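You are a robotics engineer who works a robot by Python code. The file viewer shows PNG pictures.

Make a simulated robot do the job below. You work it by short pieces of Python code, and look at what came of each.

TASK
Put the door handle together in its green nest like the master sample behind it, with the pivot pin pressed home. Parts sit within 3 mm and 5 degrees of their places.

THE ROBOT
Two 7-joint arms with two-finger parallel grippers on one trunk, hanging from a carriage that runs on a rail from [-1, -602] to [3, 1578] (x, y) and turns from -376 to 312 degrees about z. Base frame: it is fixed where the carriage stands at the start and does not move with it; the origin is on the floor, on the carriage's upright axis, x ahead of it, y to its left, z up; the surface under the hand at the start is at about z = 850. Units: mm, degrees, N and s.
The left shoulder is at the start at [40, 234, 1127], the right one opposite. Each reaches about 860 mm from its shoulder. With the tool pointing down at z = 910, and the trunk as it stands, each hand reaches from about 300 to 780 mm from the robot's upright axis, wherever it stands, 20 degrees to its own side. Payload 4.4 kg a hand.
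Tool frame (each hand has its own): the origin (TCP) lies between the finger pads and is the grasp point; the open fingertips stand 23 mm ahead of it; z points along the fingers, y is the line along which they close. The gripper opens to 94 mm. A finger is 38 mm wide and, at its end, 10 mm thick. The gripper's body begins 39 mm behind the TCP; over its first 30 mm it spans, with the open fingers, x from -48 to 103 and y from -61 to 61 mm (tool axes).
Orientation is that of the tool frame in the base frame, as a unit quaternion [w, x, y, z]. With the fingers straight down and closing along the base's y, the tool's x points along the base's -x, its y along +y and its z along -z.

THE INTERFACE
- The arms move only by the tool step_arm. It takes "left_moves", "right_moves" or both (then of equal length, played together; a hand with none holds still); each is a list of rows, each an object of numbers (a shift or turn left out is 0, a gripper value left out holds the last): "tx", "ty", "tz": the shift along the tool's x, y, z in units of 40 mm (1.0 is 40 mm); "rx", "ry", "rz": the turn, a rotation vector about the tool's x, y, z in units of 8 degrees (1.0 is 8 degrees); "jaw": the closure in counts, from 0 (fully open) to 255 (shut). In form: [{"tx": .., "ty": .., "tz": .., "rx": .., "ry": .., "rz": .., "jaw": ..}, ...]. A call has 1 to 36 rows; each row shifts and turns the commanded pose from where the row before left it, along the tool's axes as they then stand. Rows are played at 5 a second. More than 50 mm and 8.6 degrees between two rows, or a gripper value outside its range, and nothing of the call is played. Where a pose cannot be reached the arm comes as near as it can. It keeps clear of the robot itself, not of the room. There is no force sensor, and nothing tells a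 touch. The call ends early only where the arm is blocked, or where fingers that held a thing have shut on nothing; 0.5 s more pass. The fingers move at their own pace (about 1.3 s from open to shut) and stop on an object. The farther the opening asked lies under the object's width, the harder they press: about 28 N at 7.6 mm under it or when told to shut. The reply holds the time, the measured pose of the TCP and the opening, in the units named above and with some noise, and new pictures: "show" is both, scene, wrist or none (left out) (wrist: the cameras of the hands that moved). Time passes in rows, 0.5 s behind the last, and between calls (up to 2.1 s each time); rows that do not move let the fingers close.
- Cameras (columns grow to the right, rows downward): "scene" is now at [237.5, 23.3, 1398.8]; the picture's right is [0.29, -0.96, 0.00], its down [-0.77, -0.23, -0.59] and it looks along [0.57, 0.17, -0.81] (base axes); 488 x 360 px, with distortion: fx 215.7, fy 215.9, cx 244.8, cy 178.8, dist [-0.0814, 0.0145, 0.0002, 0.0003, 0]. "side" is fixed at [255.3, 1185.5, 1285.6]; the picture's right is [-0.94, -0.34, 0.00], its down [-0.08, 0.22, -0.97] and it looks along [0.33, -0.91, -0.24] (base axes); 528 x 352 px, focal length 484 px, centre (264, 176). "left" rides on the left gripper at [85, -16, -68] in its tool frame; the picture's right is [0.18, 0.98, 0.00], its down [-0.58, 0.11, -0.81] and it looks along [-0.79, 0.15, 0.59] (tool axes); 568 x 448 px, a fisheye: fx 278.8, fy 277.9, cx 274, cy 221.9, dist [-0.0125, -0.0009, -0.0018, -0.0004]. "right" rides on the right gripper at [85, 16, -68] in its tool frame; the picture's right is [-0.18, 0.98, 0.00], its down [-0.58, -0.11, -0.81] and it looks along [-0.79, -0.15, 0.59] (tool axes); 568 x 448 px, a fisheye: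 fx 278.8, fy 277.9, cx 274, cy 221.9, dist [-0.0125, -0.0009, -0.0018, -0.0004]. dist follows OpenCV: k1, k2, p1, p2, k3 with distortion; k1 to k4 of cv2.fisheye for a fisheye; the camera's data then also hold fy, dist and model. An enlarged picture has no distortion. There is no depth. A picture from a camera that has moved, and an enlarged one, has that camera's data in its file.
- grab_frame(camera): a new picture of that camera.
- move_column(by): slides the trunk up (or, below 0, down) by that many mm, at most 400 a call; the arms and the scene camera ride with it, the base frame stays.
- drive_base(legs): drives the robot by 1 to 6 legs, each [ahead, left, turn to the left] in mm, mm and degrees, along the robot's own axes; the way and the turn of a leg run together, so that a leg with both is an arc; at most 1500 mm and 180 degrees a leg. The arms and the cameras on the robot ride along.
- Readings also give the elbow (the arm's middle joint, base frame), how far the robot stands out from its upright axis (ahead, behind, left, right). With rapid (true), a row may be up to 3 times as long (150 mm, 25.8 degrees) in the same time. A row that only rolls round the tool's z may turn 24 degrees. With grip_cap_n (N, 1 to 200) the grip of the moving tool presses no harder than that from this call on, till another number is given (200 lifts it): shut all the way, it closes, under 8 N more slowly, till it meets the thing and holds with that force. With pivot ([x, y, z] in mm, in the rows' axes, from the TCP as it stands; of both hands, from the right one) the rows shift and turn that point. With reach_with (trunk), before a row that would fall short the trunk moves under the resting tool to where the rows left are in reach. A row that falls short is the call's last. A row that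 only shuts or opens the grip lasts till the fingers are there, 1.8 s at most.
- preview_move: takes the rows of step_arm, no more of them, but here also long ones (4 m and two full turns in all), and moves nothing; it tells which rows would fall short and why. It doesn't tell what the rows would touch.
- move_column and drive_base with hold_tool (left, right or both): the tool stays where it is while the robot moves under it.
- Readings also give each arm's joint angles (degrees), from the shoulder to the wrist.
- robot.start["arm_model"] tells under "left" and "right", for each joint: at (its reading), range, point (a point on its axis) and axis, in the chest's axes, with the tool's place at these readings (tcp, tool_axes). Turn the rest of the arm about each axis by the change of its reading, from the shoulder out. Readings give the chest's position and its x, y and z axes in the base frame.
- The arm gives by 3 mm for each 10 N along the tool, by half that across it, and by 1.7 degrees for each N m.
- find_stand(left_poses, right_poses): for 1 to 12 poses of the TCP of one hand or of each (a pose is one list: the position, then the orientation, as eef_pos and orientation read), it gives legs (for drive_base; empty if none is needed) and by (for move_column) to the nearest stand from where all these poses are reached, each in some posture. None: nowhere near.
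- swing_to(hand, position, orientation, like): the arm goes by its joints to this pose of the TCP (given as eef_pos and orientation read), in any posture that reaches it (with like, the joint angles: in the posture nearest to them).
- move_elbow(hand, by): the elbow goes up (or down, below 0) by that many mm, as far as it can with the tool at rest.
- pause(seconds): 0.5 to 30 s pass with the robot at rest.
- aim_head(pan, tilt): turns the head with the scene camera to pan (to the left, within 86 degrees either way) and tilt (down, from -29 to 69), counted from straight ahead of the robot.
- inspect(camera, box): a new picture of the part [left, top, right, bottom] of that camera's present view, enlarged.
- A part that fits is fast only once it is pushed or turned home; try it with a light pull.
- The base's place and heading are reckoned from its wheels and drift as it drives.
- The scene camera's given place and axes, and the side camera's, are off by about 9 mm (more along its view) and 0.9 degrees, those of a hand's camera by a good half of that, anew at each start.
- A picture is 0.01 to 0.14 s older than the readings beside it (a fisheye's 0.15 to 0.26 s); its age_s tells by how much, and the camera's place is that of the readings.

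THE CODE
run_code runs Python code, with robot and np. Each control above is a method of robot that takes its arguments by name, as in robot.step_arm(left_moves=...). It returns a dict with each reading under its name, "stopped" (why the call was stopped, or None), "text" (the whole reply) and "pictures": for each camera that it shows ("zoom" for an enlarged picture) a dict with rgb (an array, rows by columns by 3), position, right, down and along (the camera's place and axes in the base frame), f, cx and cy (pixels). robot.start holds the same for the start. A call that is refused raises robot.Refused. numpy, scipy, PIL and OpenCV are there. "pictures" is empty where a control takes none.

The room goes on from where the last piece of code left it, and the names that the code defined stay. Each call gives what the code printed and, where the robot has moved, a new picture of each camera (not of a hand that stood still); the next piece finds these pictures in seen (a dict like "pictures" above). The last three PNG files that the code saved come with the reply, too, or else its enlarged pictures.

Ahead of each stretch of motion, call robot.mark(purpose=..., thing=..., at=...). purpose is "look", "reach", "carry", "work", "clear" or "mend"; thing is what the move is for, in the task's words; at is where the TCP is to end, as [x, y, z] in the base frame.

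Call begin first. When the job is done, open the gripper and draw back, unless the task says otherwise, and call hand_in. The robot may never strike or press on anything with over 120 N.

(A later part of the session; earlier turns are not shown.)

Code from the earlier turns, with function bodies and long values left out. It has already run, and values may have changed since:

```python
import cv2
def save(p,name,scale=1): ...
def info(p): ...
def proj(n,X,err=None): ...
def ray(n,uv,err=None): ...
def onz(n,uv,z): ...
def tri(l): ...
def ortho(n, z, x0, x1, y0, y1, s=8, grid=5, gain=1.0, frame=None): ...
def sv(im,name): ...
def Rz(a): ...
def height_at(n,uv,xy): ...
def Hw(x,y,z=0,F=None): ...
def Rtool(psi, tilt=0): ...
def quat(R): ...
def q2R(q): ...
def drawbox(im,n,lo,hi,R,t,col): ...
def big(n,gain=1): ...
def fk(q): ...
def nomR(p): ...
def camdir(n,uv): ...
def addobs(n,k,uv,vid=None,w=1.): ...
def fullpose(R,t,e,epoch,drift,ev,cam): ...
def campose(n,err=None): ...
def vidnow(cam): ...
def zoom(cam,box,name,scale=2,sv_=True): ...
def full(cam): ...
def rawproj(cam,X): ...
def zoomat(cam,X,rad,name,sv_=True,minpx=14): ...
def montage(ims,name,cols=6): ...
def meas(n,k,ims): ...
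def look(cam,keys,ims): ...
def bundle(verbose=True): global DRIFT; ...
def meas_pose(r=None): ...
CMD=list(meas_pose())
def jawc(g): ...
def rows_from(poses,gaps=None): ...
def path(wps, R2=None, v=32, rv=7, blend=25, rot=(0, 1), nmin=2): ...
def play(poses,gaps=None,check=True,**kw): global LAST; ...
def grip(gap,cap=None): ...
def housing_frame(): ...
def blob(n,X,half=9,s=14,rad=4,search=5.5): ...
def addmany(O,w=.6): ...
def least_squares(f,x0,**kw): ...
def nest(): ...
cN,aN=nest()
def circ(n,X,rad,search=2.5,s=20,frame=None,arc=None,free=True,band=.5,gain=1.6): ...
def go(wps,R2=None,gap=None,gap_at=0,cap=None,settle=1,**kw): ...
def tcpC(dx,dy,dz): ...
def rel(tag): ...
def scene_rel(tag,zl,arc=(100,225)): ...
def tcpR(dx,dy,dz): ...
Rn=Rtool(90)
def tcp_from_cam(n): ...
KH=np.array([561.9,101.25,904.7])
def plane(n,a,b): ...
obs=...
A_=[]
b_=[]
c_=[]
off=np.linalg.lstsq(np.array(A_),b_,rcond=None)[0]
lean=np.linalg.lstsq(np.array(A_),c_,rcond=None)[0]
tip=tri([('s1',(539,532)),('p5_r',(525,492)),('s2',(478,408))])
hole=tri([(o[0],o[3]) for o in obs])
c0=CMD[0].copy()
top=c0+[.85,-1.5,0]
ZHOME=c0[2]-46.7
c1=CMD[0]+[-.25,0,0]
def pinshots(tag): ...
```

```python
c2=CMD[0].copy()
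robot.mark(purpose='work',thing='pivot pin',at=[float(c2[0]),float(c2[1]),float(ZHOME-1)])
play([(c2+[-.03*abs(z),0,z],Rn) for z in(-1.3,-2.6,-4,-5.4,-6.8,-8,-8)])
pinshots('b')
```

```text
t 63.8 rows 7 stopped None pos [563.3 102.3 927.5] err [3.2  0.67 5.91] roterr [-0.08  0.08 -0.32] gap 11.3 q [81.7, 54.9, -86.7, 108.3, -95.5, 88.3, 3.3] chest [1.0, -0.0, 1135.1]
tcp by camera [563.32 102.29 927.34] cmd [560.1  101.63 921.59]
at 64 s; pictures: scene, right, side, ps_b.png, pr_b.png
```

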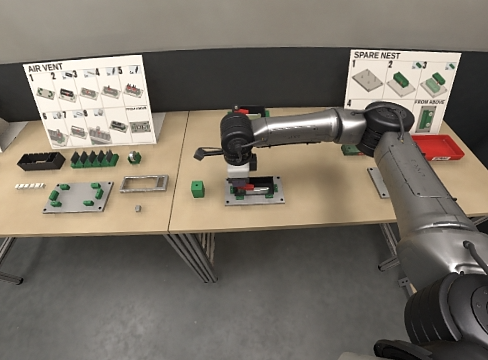

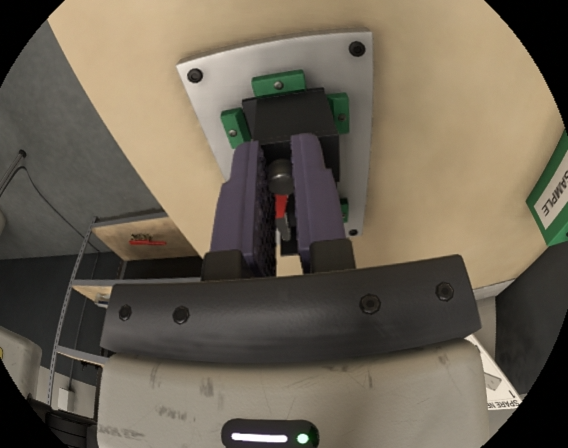

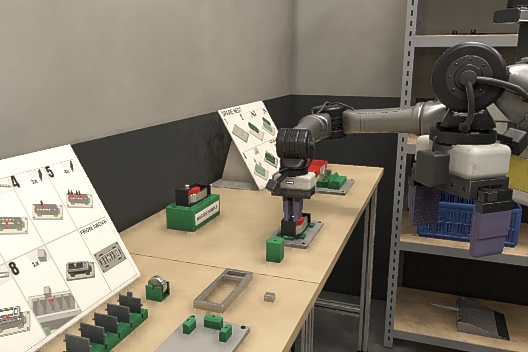

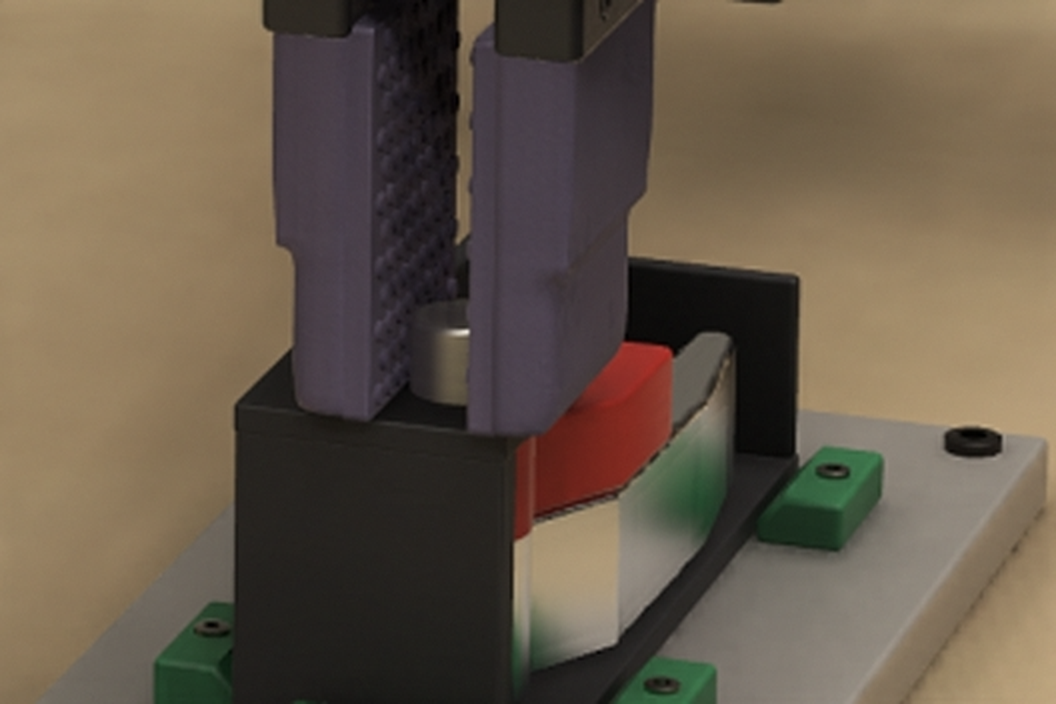

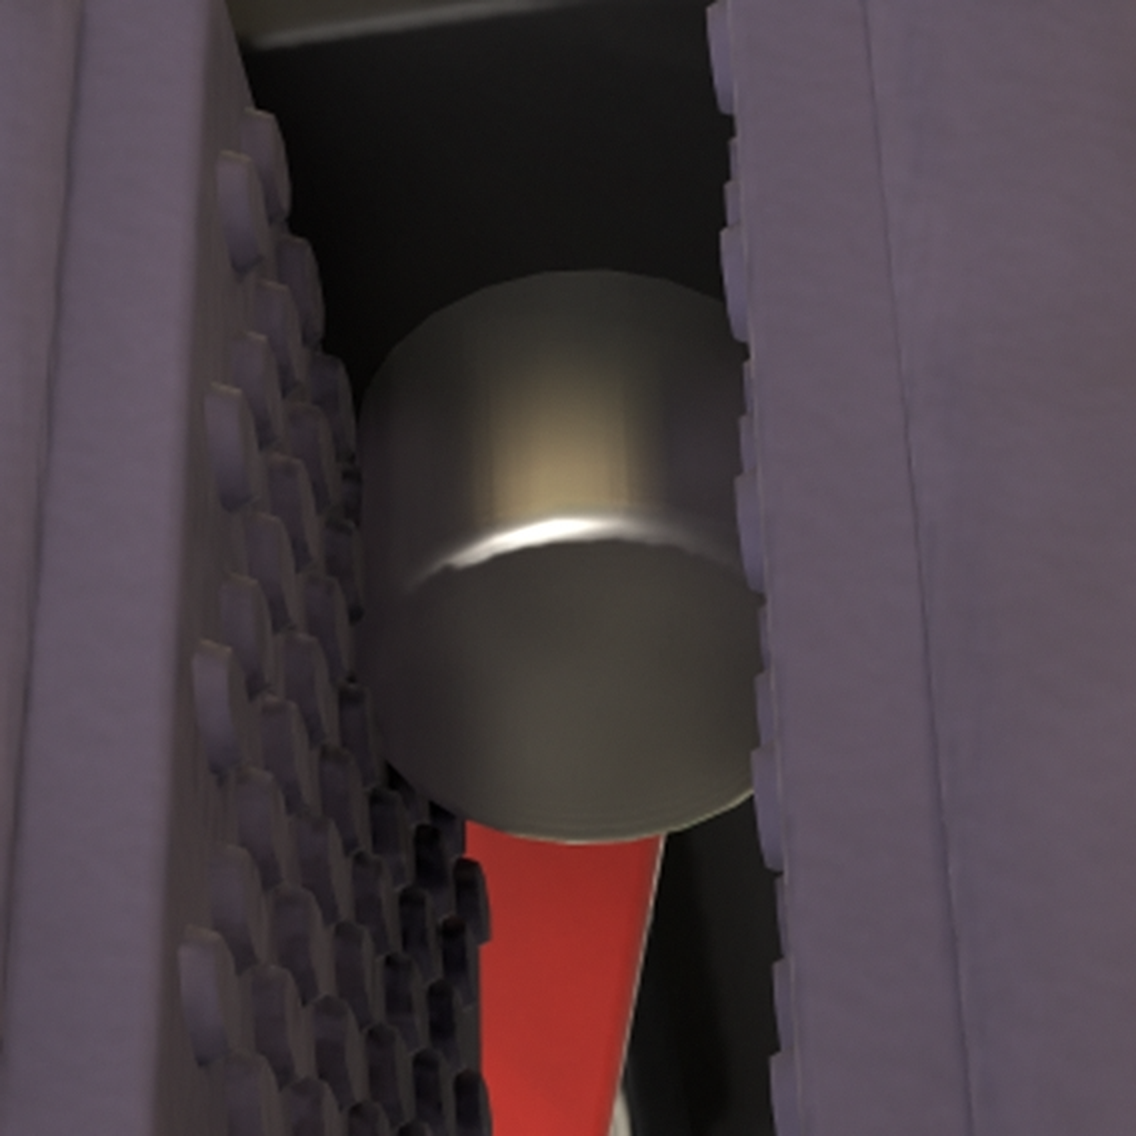

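```python
zoom('side',[285,211,303,223],'pz_b')
im=big('pz_b',1.5);th=np.radians(np.arange(0,360,6))
h0=np.array([562.0,101.25,904.71])
for z,col in((0,(0,255,0)),(10,(255,255,0))):
    for u,v in proj('pz_b',h0+np.c_[6.5*np.cos(th),6.5*np.sin(th),np.full(len(th),z)]): cv2.circle(im,(int(u),int(v)),1,col,-1)
sv(im,'pz_b.png')
```

```text
at 64 s; pictures: pz_b.png
```

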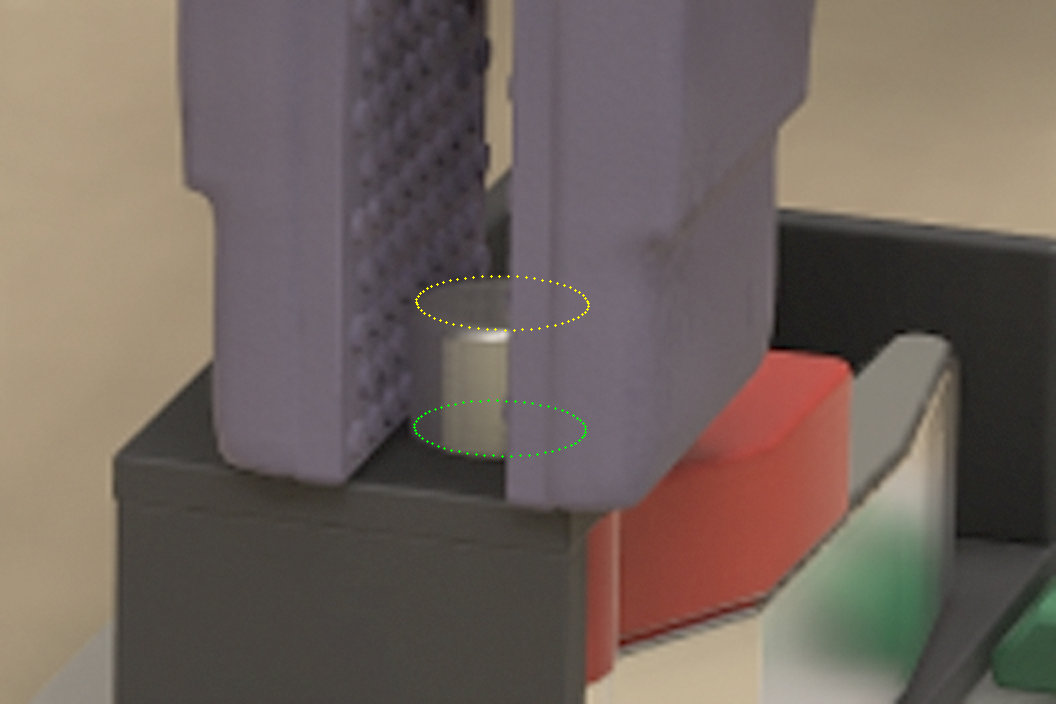

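```python
c3=CMD[0].copy()
robot.mark(purpose='work',thing='pivot pin',at=[float(c3[0]),float(c3[1]),931.2])
play([(c3+[.02*z,0,z],Rn) for z in(3,6,8,9.6,9.6)])
zoom('side',[285,211,303,223],'pz_c');pinshots('c')
```

```text
t 64.8 rows 5 stopped None pos [561.7 103.3 929.2] err [ 1.41  1.67 -1.99] roterr [-0.32  0.   -0.32] gap 11.2 q [81.9, 54.9, -86.6, 108.3, -95.4, 88.7, 3.4] chest [0.5, 0.1, 1134.9]
tcp by camera [562.32 102.47 930.1 ] cmd [560.29 101.63 931.19]
at 65 s; pictures: scene, side, pz_c.png, ps_c.png, pr_c.png
```

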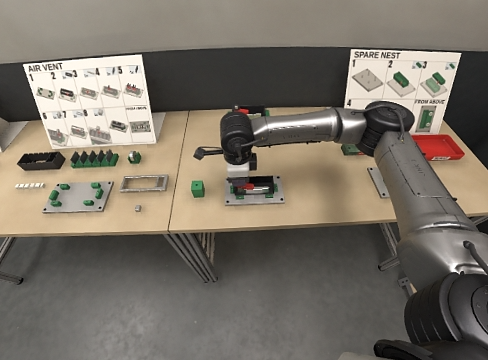

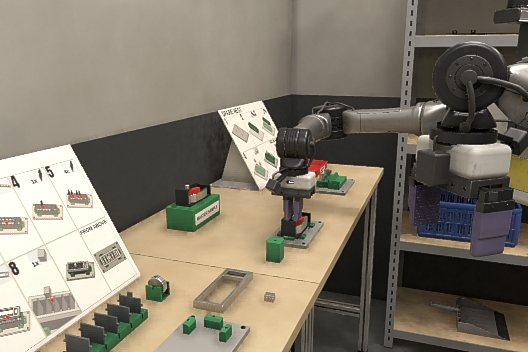

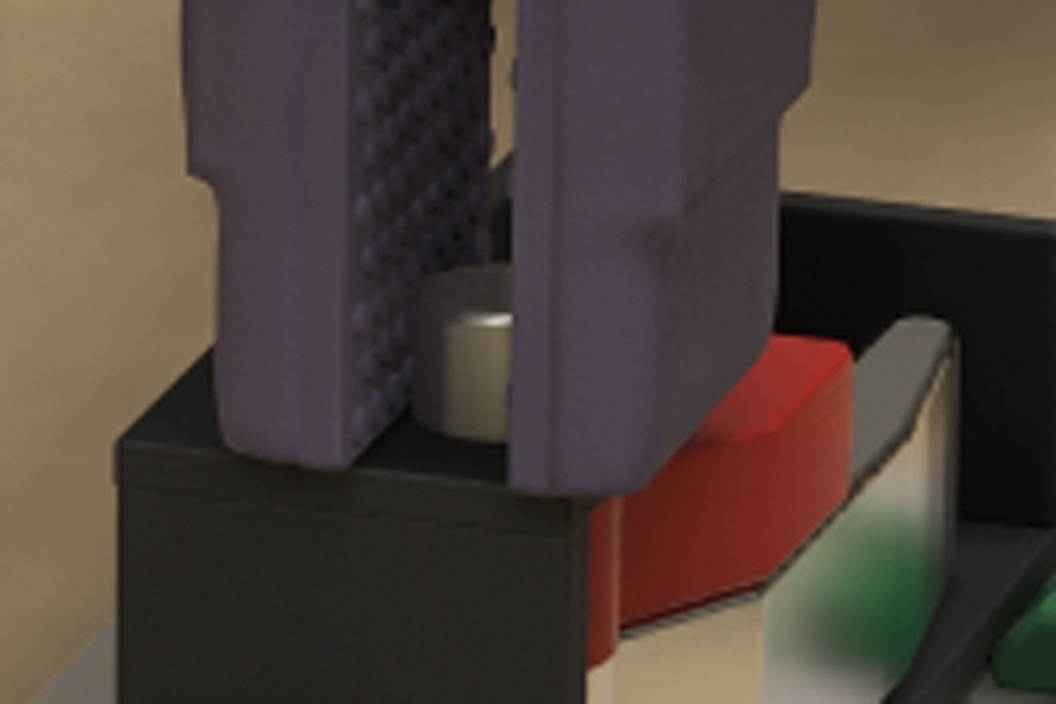

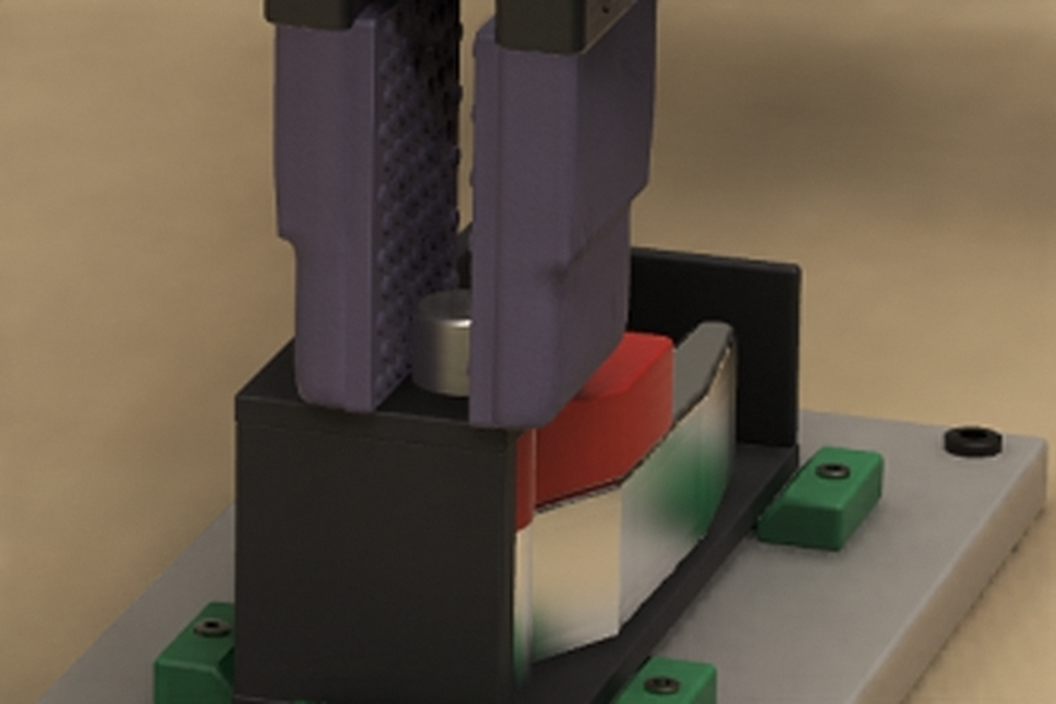

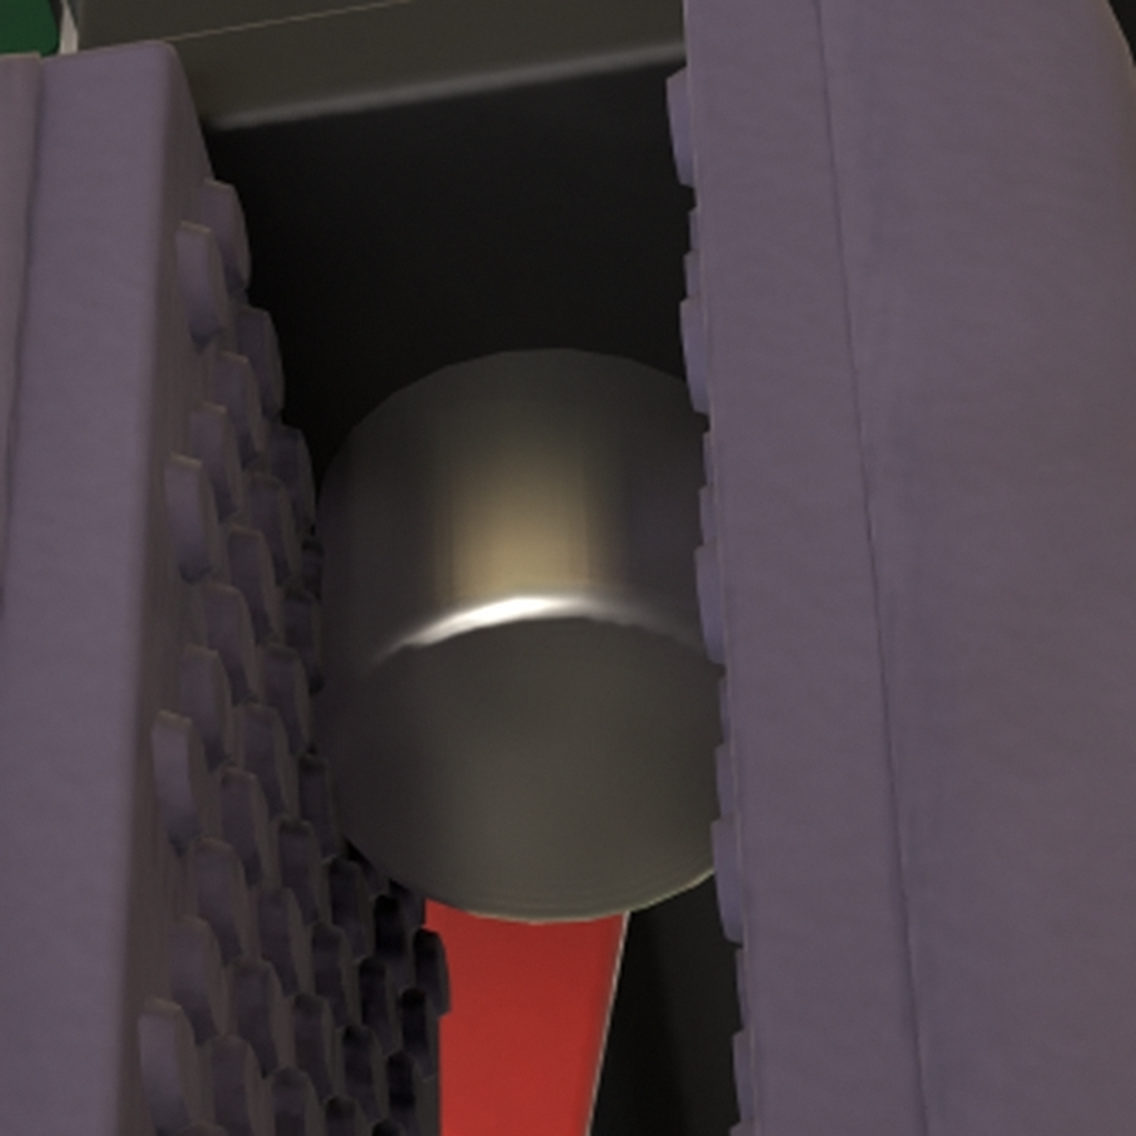

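```python
c4=CMD[0].copy();dn=c4+[0,0,-1.9]
robot.mark(purpose='work',thing='pivot pin',at=[float(v) for v in dn])
play([(c4+[0,0,-1.1],Rn),(dn,Rn)])
END=dn+[-5,-95,135]
robot.mark(purpose='clear',thing='door handle',at=[float(v) for v in END])
grip(34)
go([dn+[0,0,70],END],gap=94,gap_at=.3,v=28,blend=35,settle=1)
ims=[];look('scene',['cFL','cFR','cNL','cNR'],ims)
zoomat('scene',KH+[0,-44,-18],62,'f_s');zoomat('side',KH+[0,-40,-18],42,'f_side');zoomat('scene',[852,56,938],62,'fm_s',sv_=False)
mp=tri([('ms_s',(244,134)),('ms_side',(383,175))])
a,ra,_=circ('f_s',KH+[0,0,10],6.4,search=2);b,rb,_=circ('fm_s',np.array([mp[0],mp[1],KH[2]+60]),6.4,search=2);print(a,ra,b,rb,mp)
rows=[]
for dz in(-16,-29):
    for n,c in(('f_s',a),('fm_s',b)): rows.append(ortho(n,c[2]+dz,-24,10,-108,20,s=8,frame=(Rz(aN),np.array([c[0],c[1],0])),gain=1.3))
sv(np.vstack(rows),'cmp.png')
```

```text
t 65.6 rows 2 stopped None pos [562.2 100.7 928.3] err [ 1.91 -0.93 -0.99] roterr [-0.24  0.08 -0.32] gap 11.2 q [81.7, 55.0, -86.6, 108.4, -95.5, 88.5, 3.4] chest [0.3, -0.4, 1136.6]
t 66.6 rows 1 stopped None pos [562.2 100.7 928.3] err [ 1.91 -0.93 -0.99] roterr [-0.24  0.08 -0.32] gap 34.5 q [81.7, 55.0, -86.6, 108.4, -95.5, 88.5, 3.4] chest [0.4, -0.4, 1136.6]
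t 68.8 rows 10 stopped None pos [ 557.3    6.2 1063.9] err [ 2.01 -0.43 -0.39] roterr [ 0.24 -0.08 -0.32] gap 94.2 q [93.8, 68.5, -77.3, 117.0, -81.4, 103.6, -0.3] chest [0.3, -0.8, 1126.2]
scene@68.8 cFL [ 0.03 -0.08  0.  ] 4.52 True
scene@68.8 cFR [-0.07 -0.01  0.  ] 4.54 True
scene@68.8 cNL [-0.01 -0.05  0.  ] 4.45 True
scene@68.8 cNR [ 0.04 -0.06  0.  ] 4.46 True
[561.87 100.96 914.7 ] 6.229126770140302 [848.48 102.43 964.7 ] 6.223959730947109 [850.64 100.48 964.94]
at 69 s; pictures: scene, right, side, f_s.png, f_side.png, cmp.png
```

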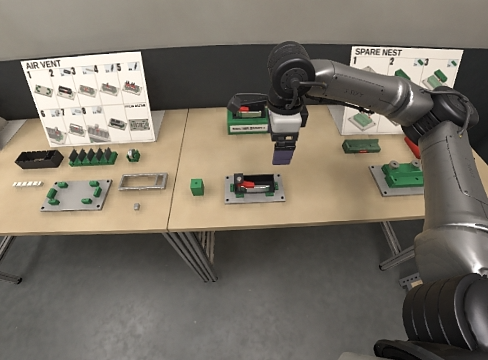

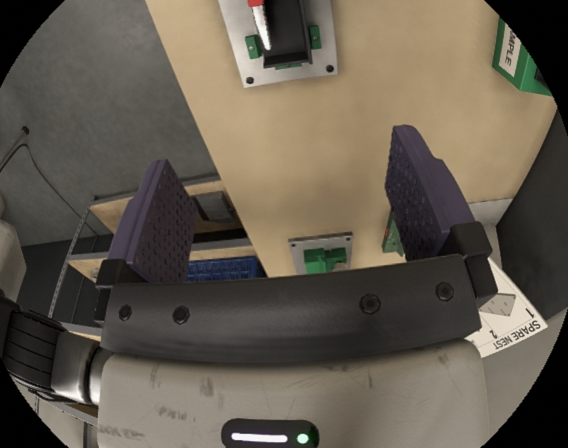

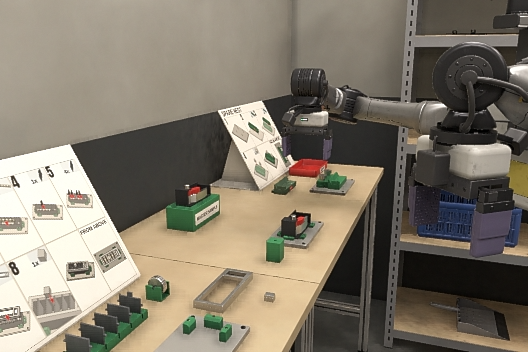

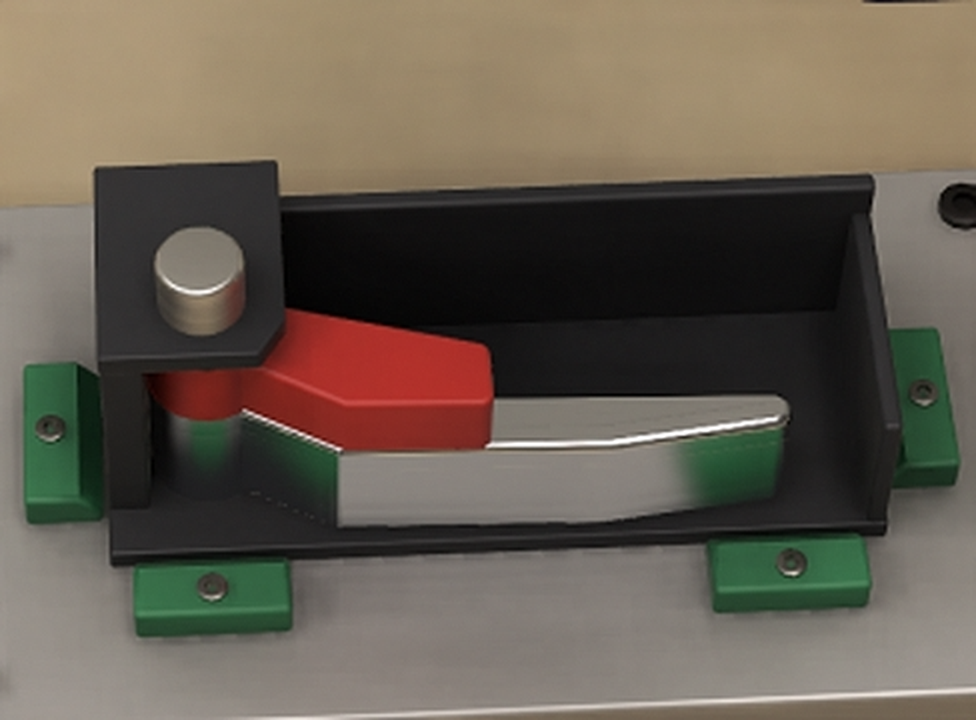

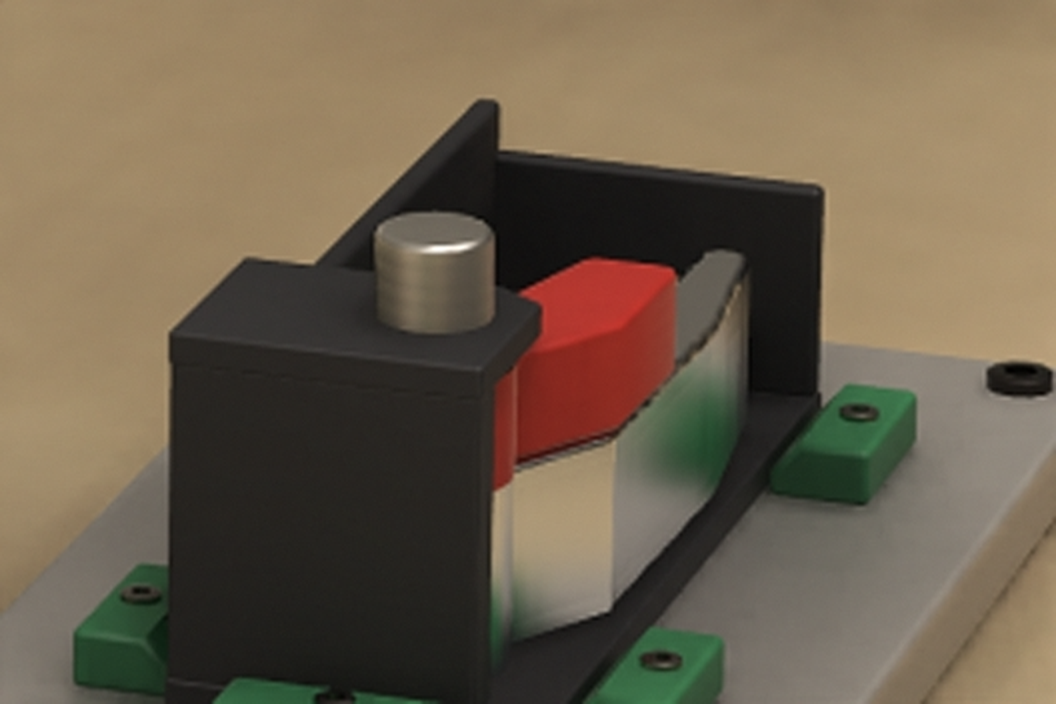

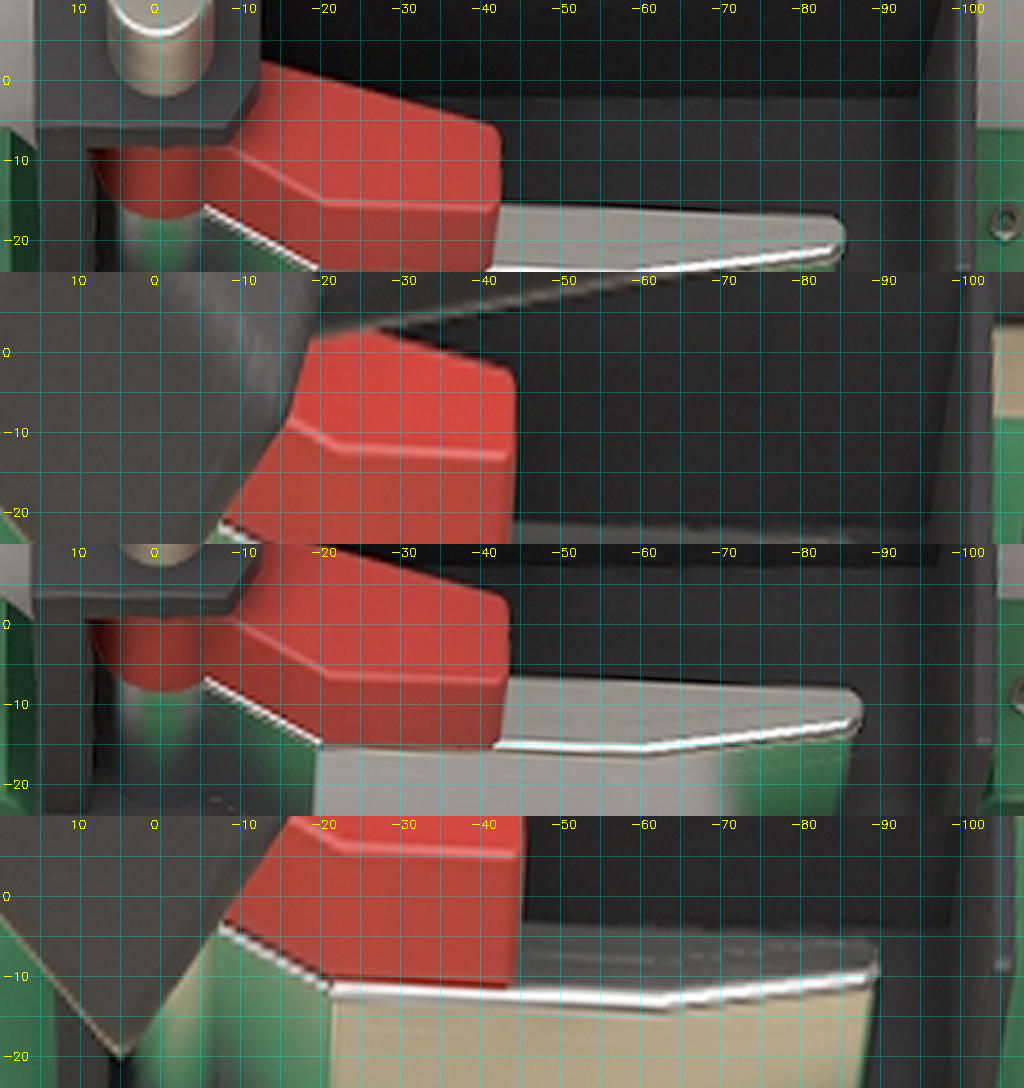

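```python
pt=tri([('f_s',(199,260)),('f_side',(434,229))]);rf=tri([('f_s',(94,169)),('f_side',(169,331))]);fr=tri([('f_s',(888,522)),('f_side',(821,396))])
print('pin top',pt,'roof corner',rf,'far floor corner',fr,'housing centre - nest centre',((rf+fr)/2-nest()[0])[:2],'master pin over roof',mp[2]-tri([('ms_s',(144,198)),('ms_side',(391,273))])[2])
rows=[]
for dz in(-16,-29):
    for n,c in(('f_s',pt),('ms_s',mp)): rows.append(ortho(n,c[2]+dz,-24,10,-108,20,s=8,frame=(Rz(aN),np.array([c[0],c[1],0])),gain=1.3))
sv(np.vstack(rows),'cmp.png');zoom('side',[165,175,225,215],'ms2_side')
```

```text
pin top [562.   100.93 914.73] roof corner [587.56 116.27 904.74] far floor corner [543.65  -3.22 863.66] housing centre - nest centre [ 0.48 -0.54] master pin over roof 10.15520661301116
at 69 s; pictures: cmp.png, ms2_side.png
```

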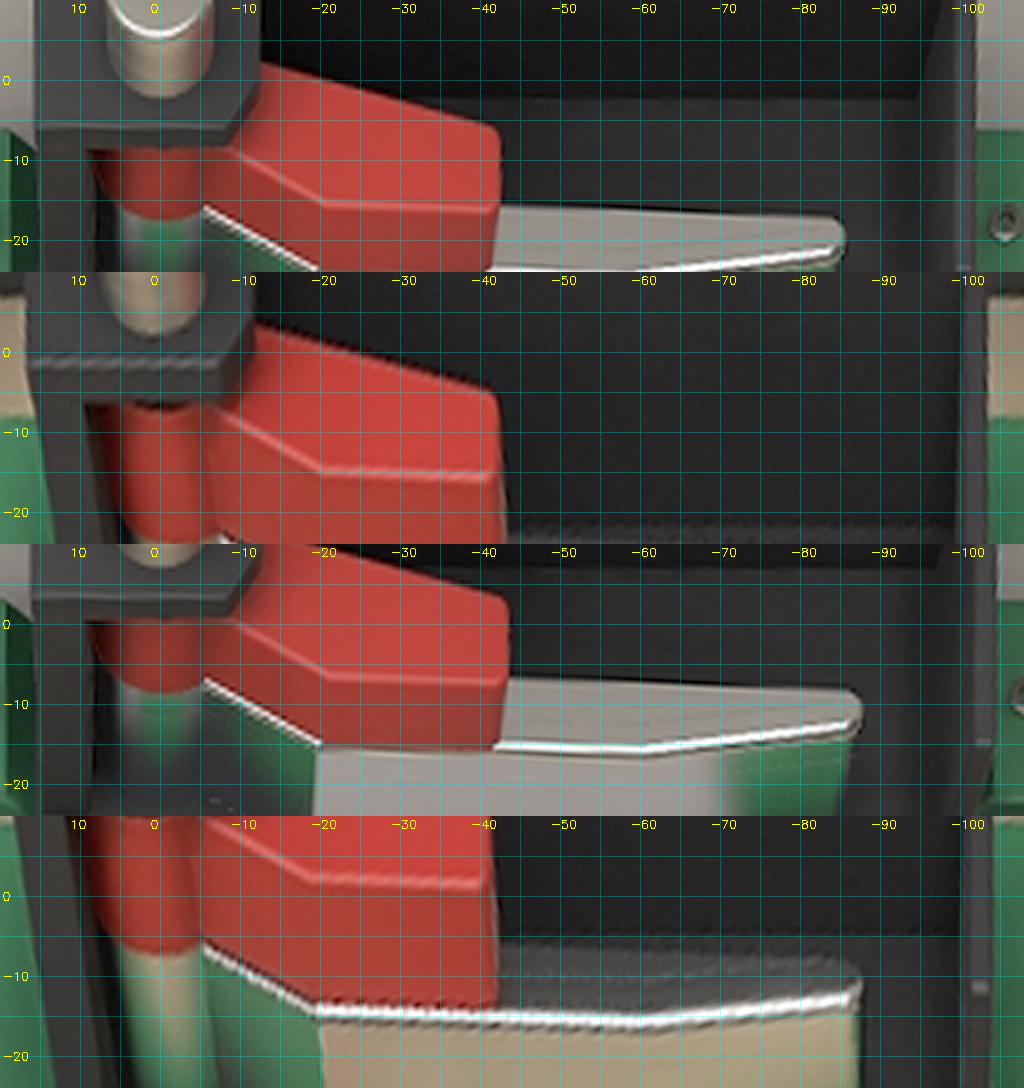

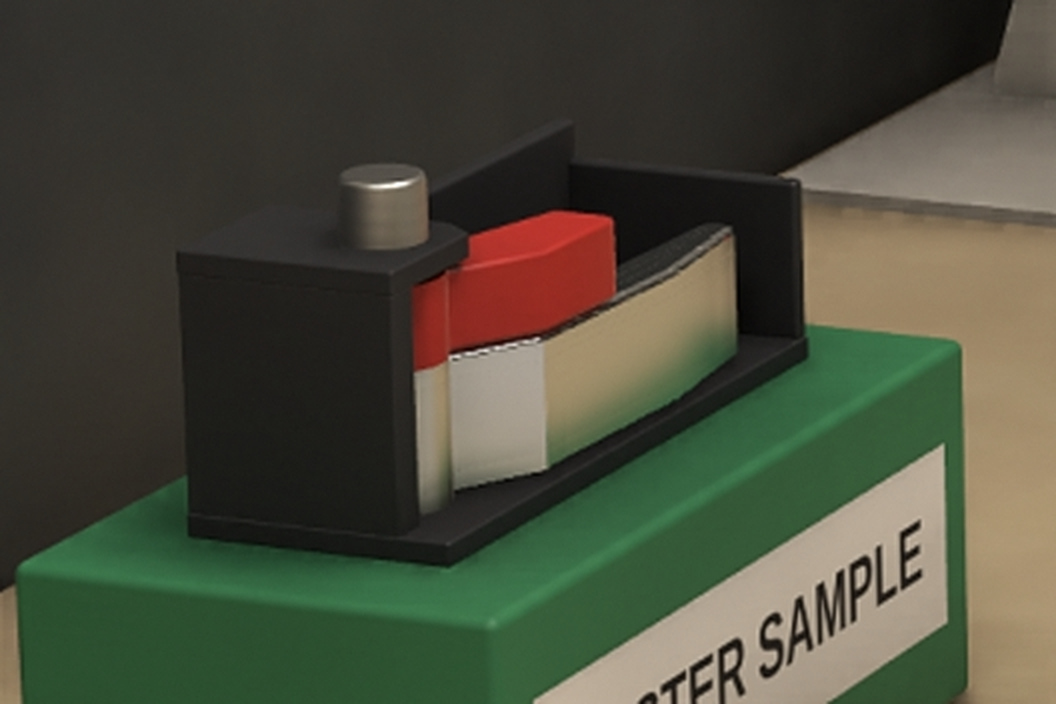

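Request:
hand_in()

```text
Handed in.
```

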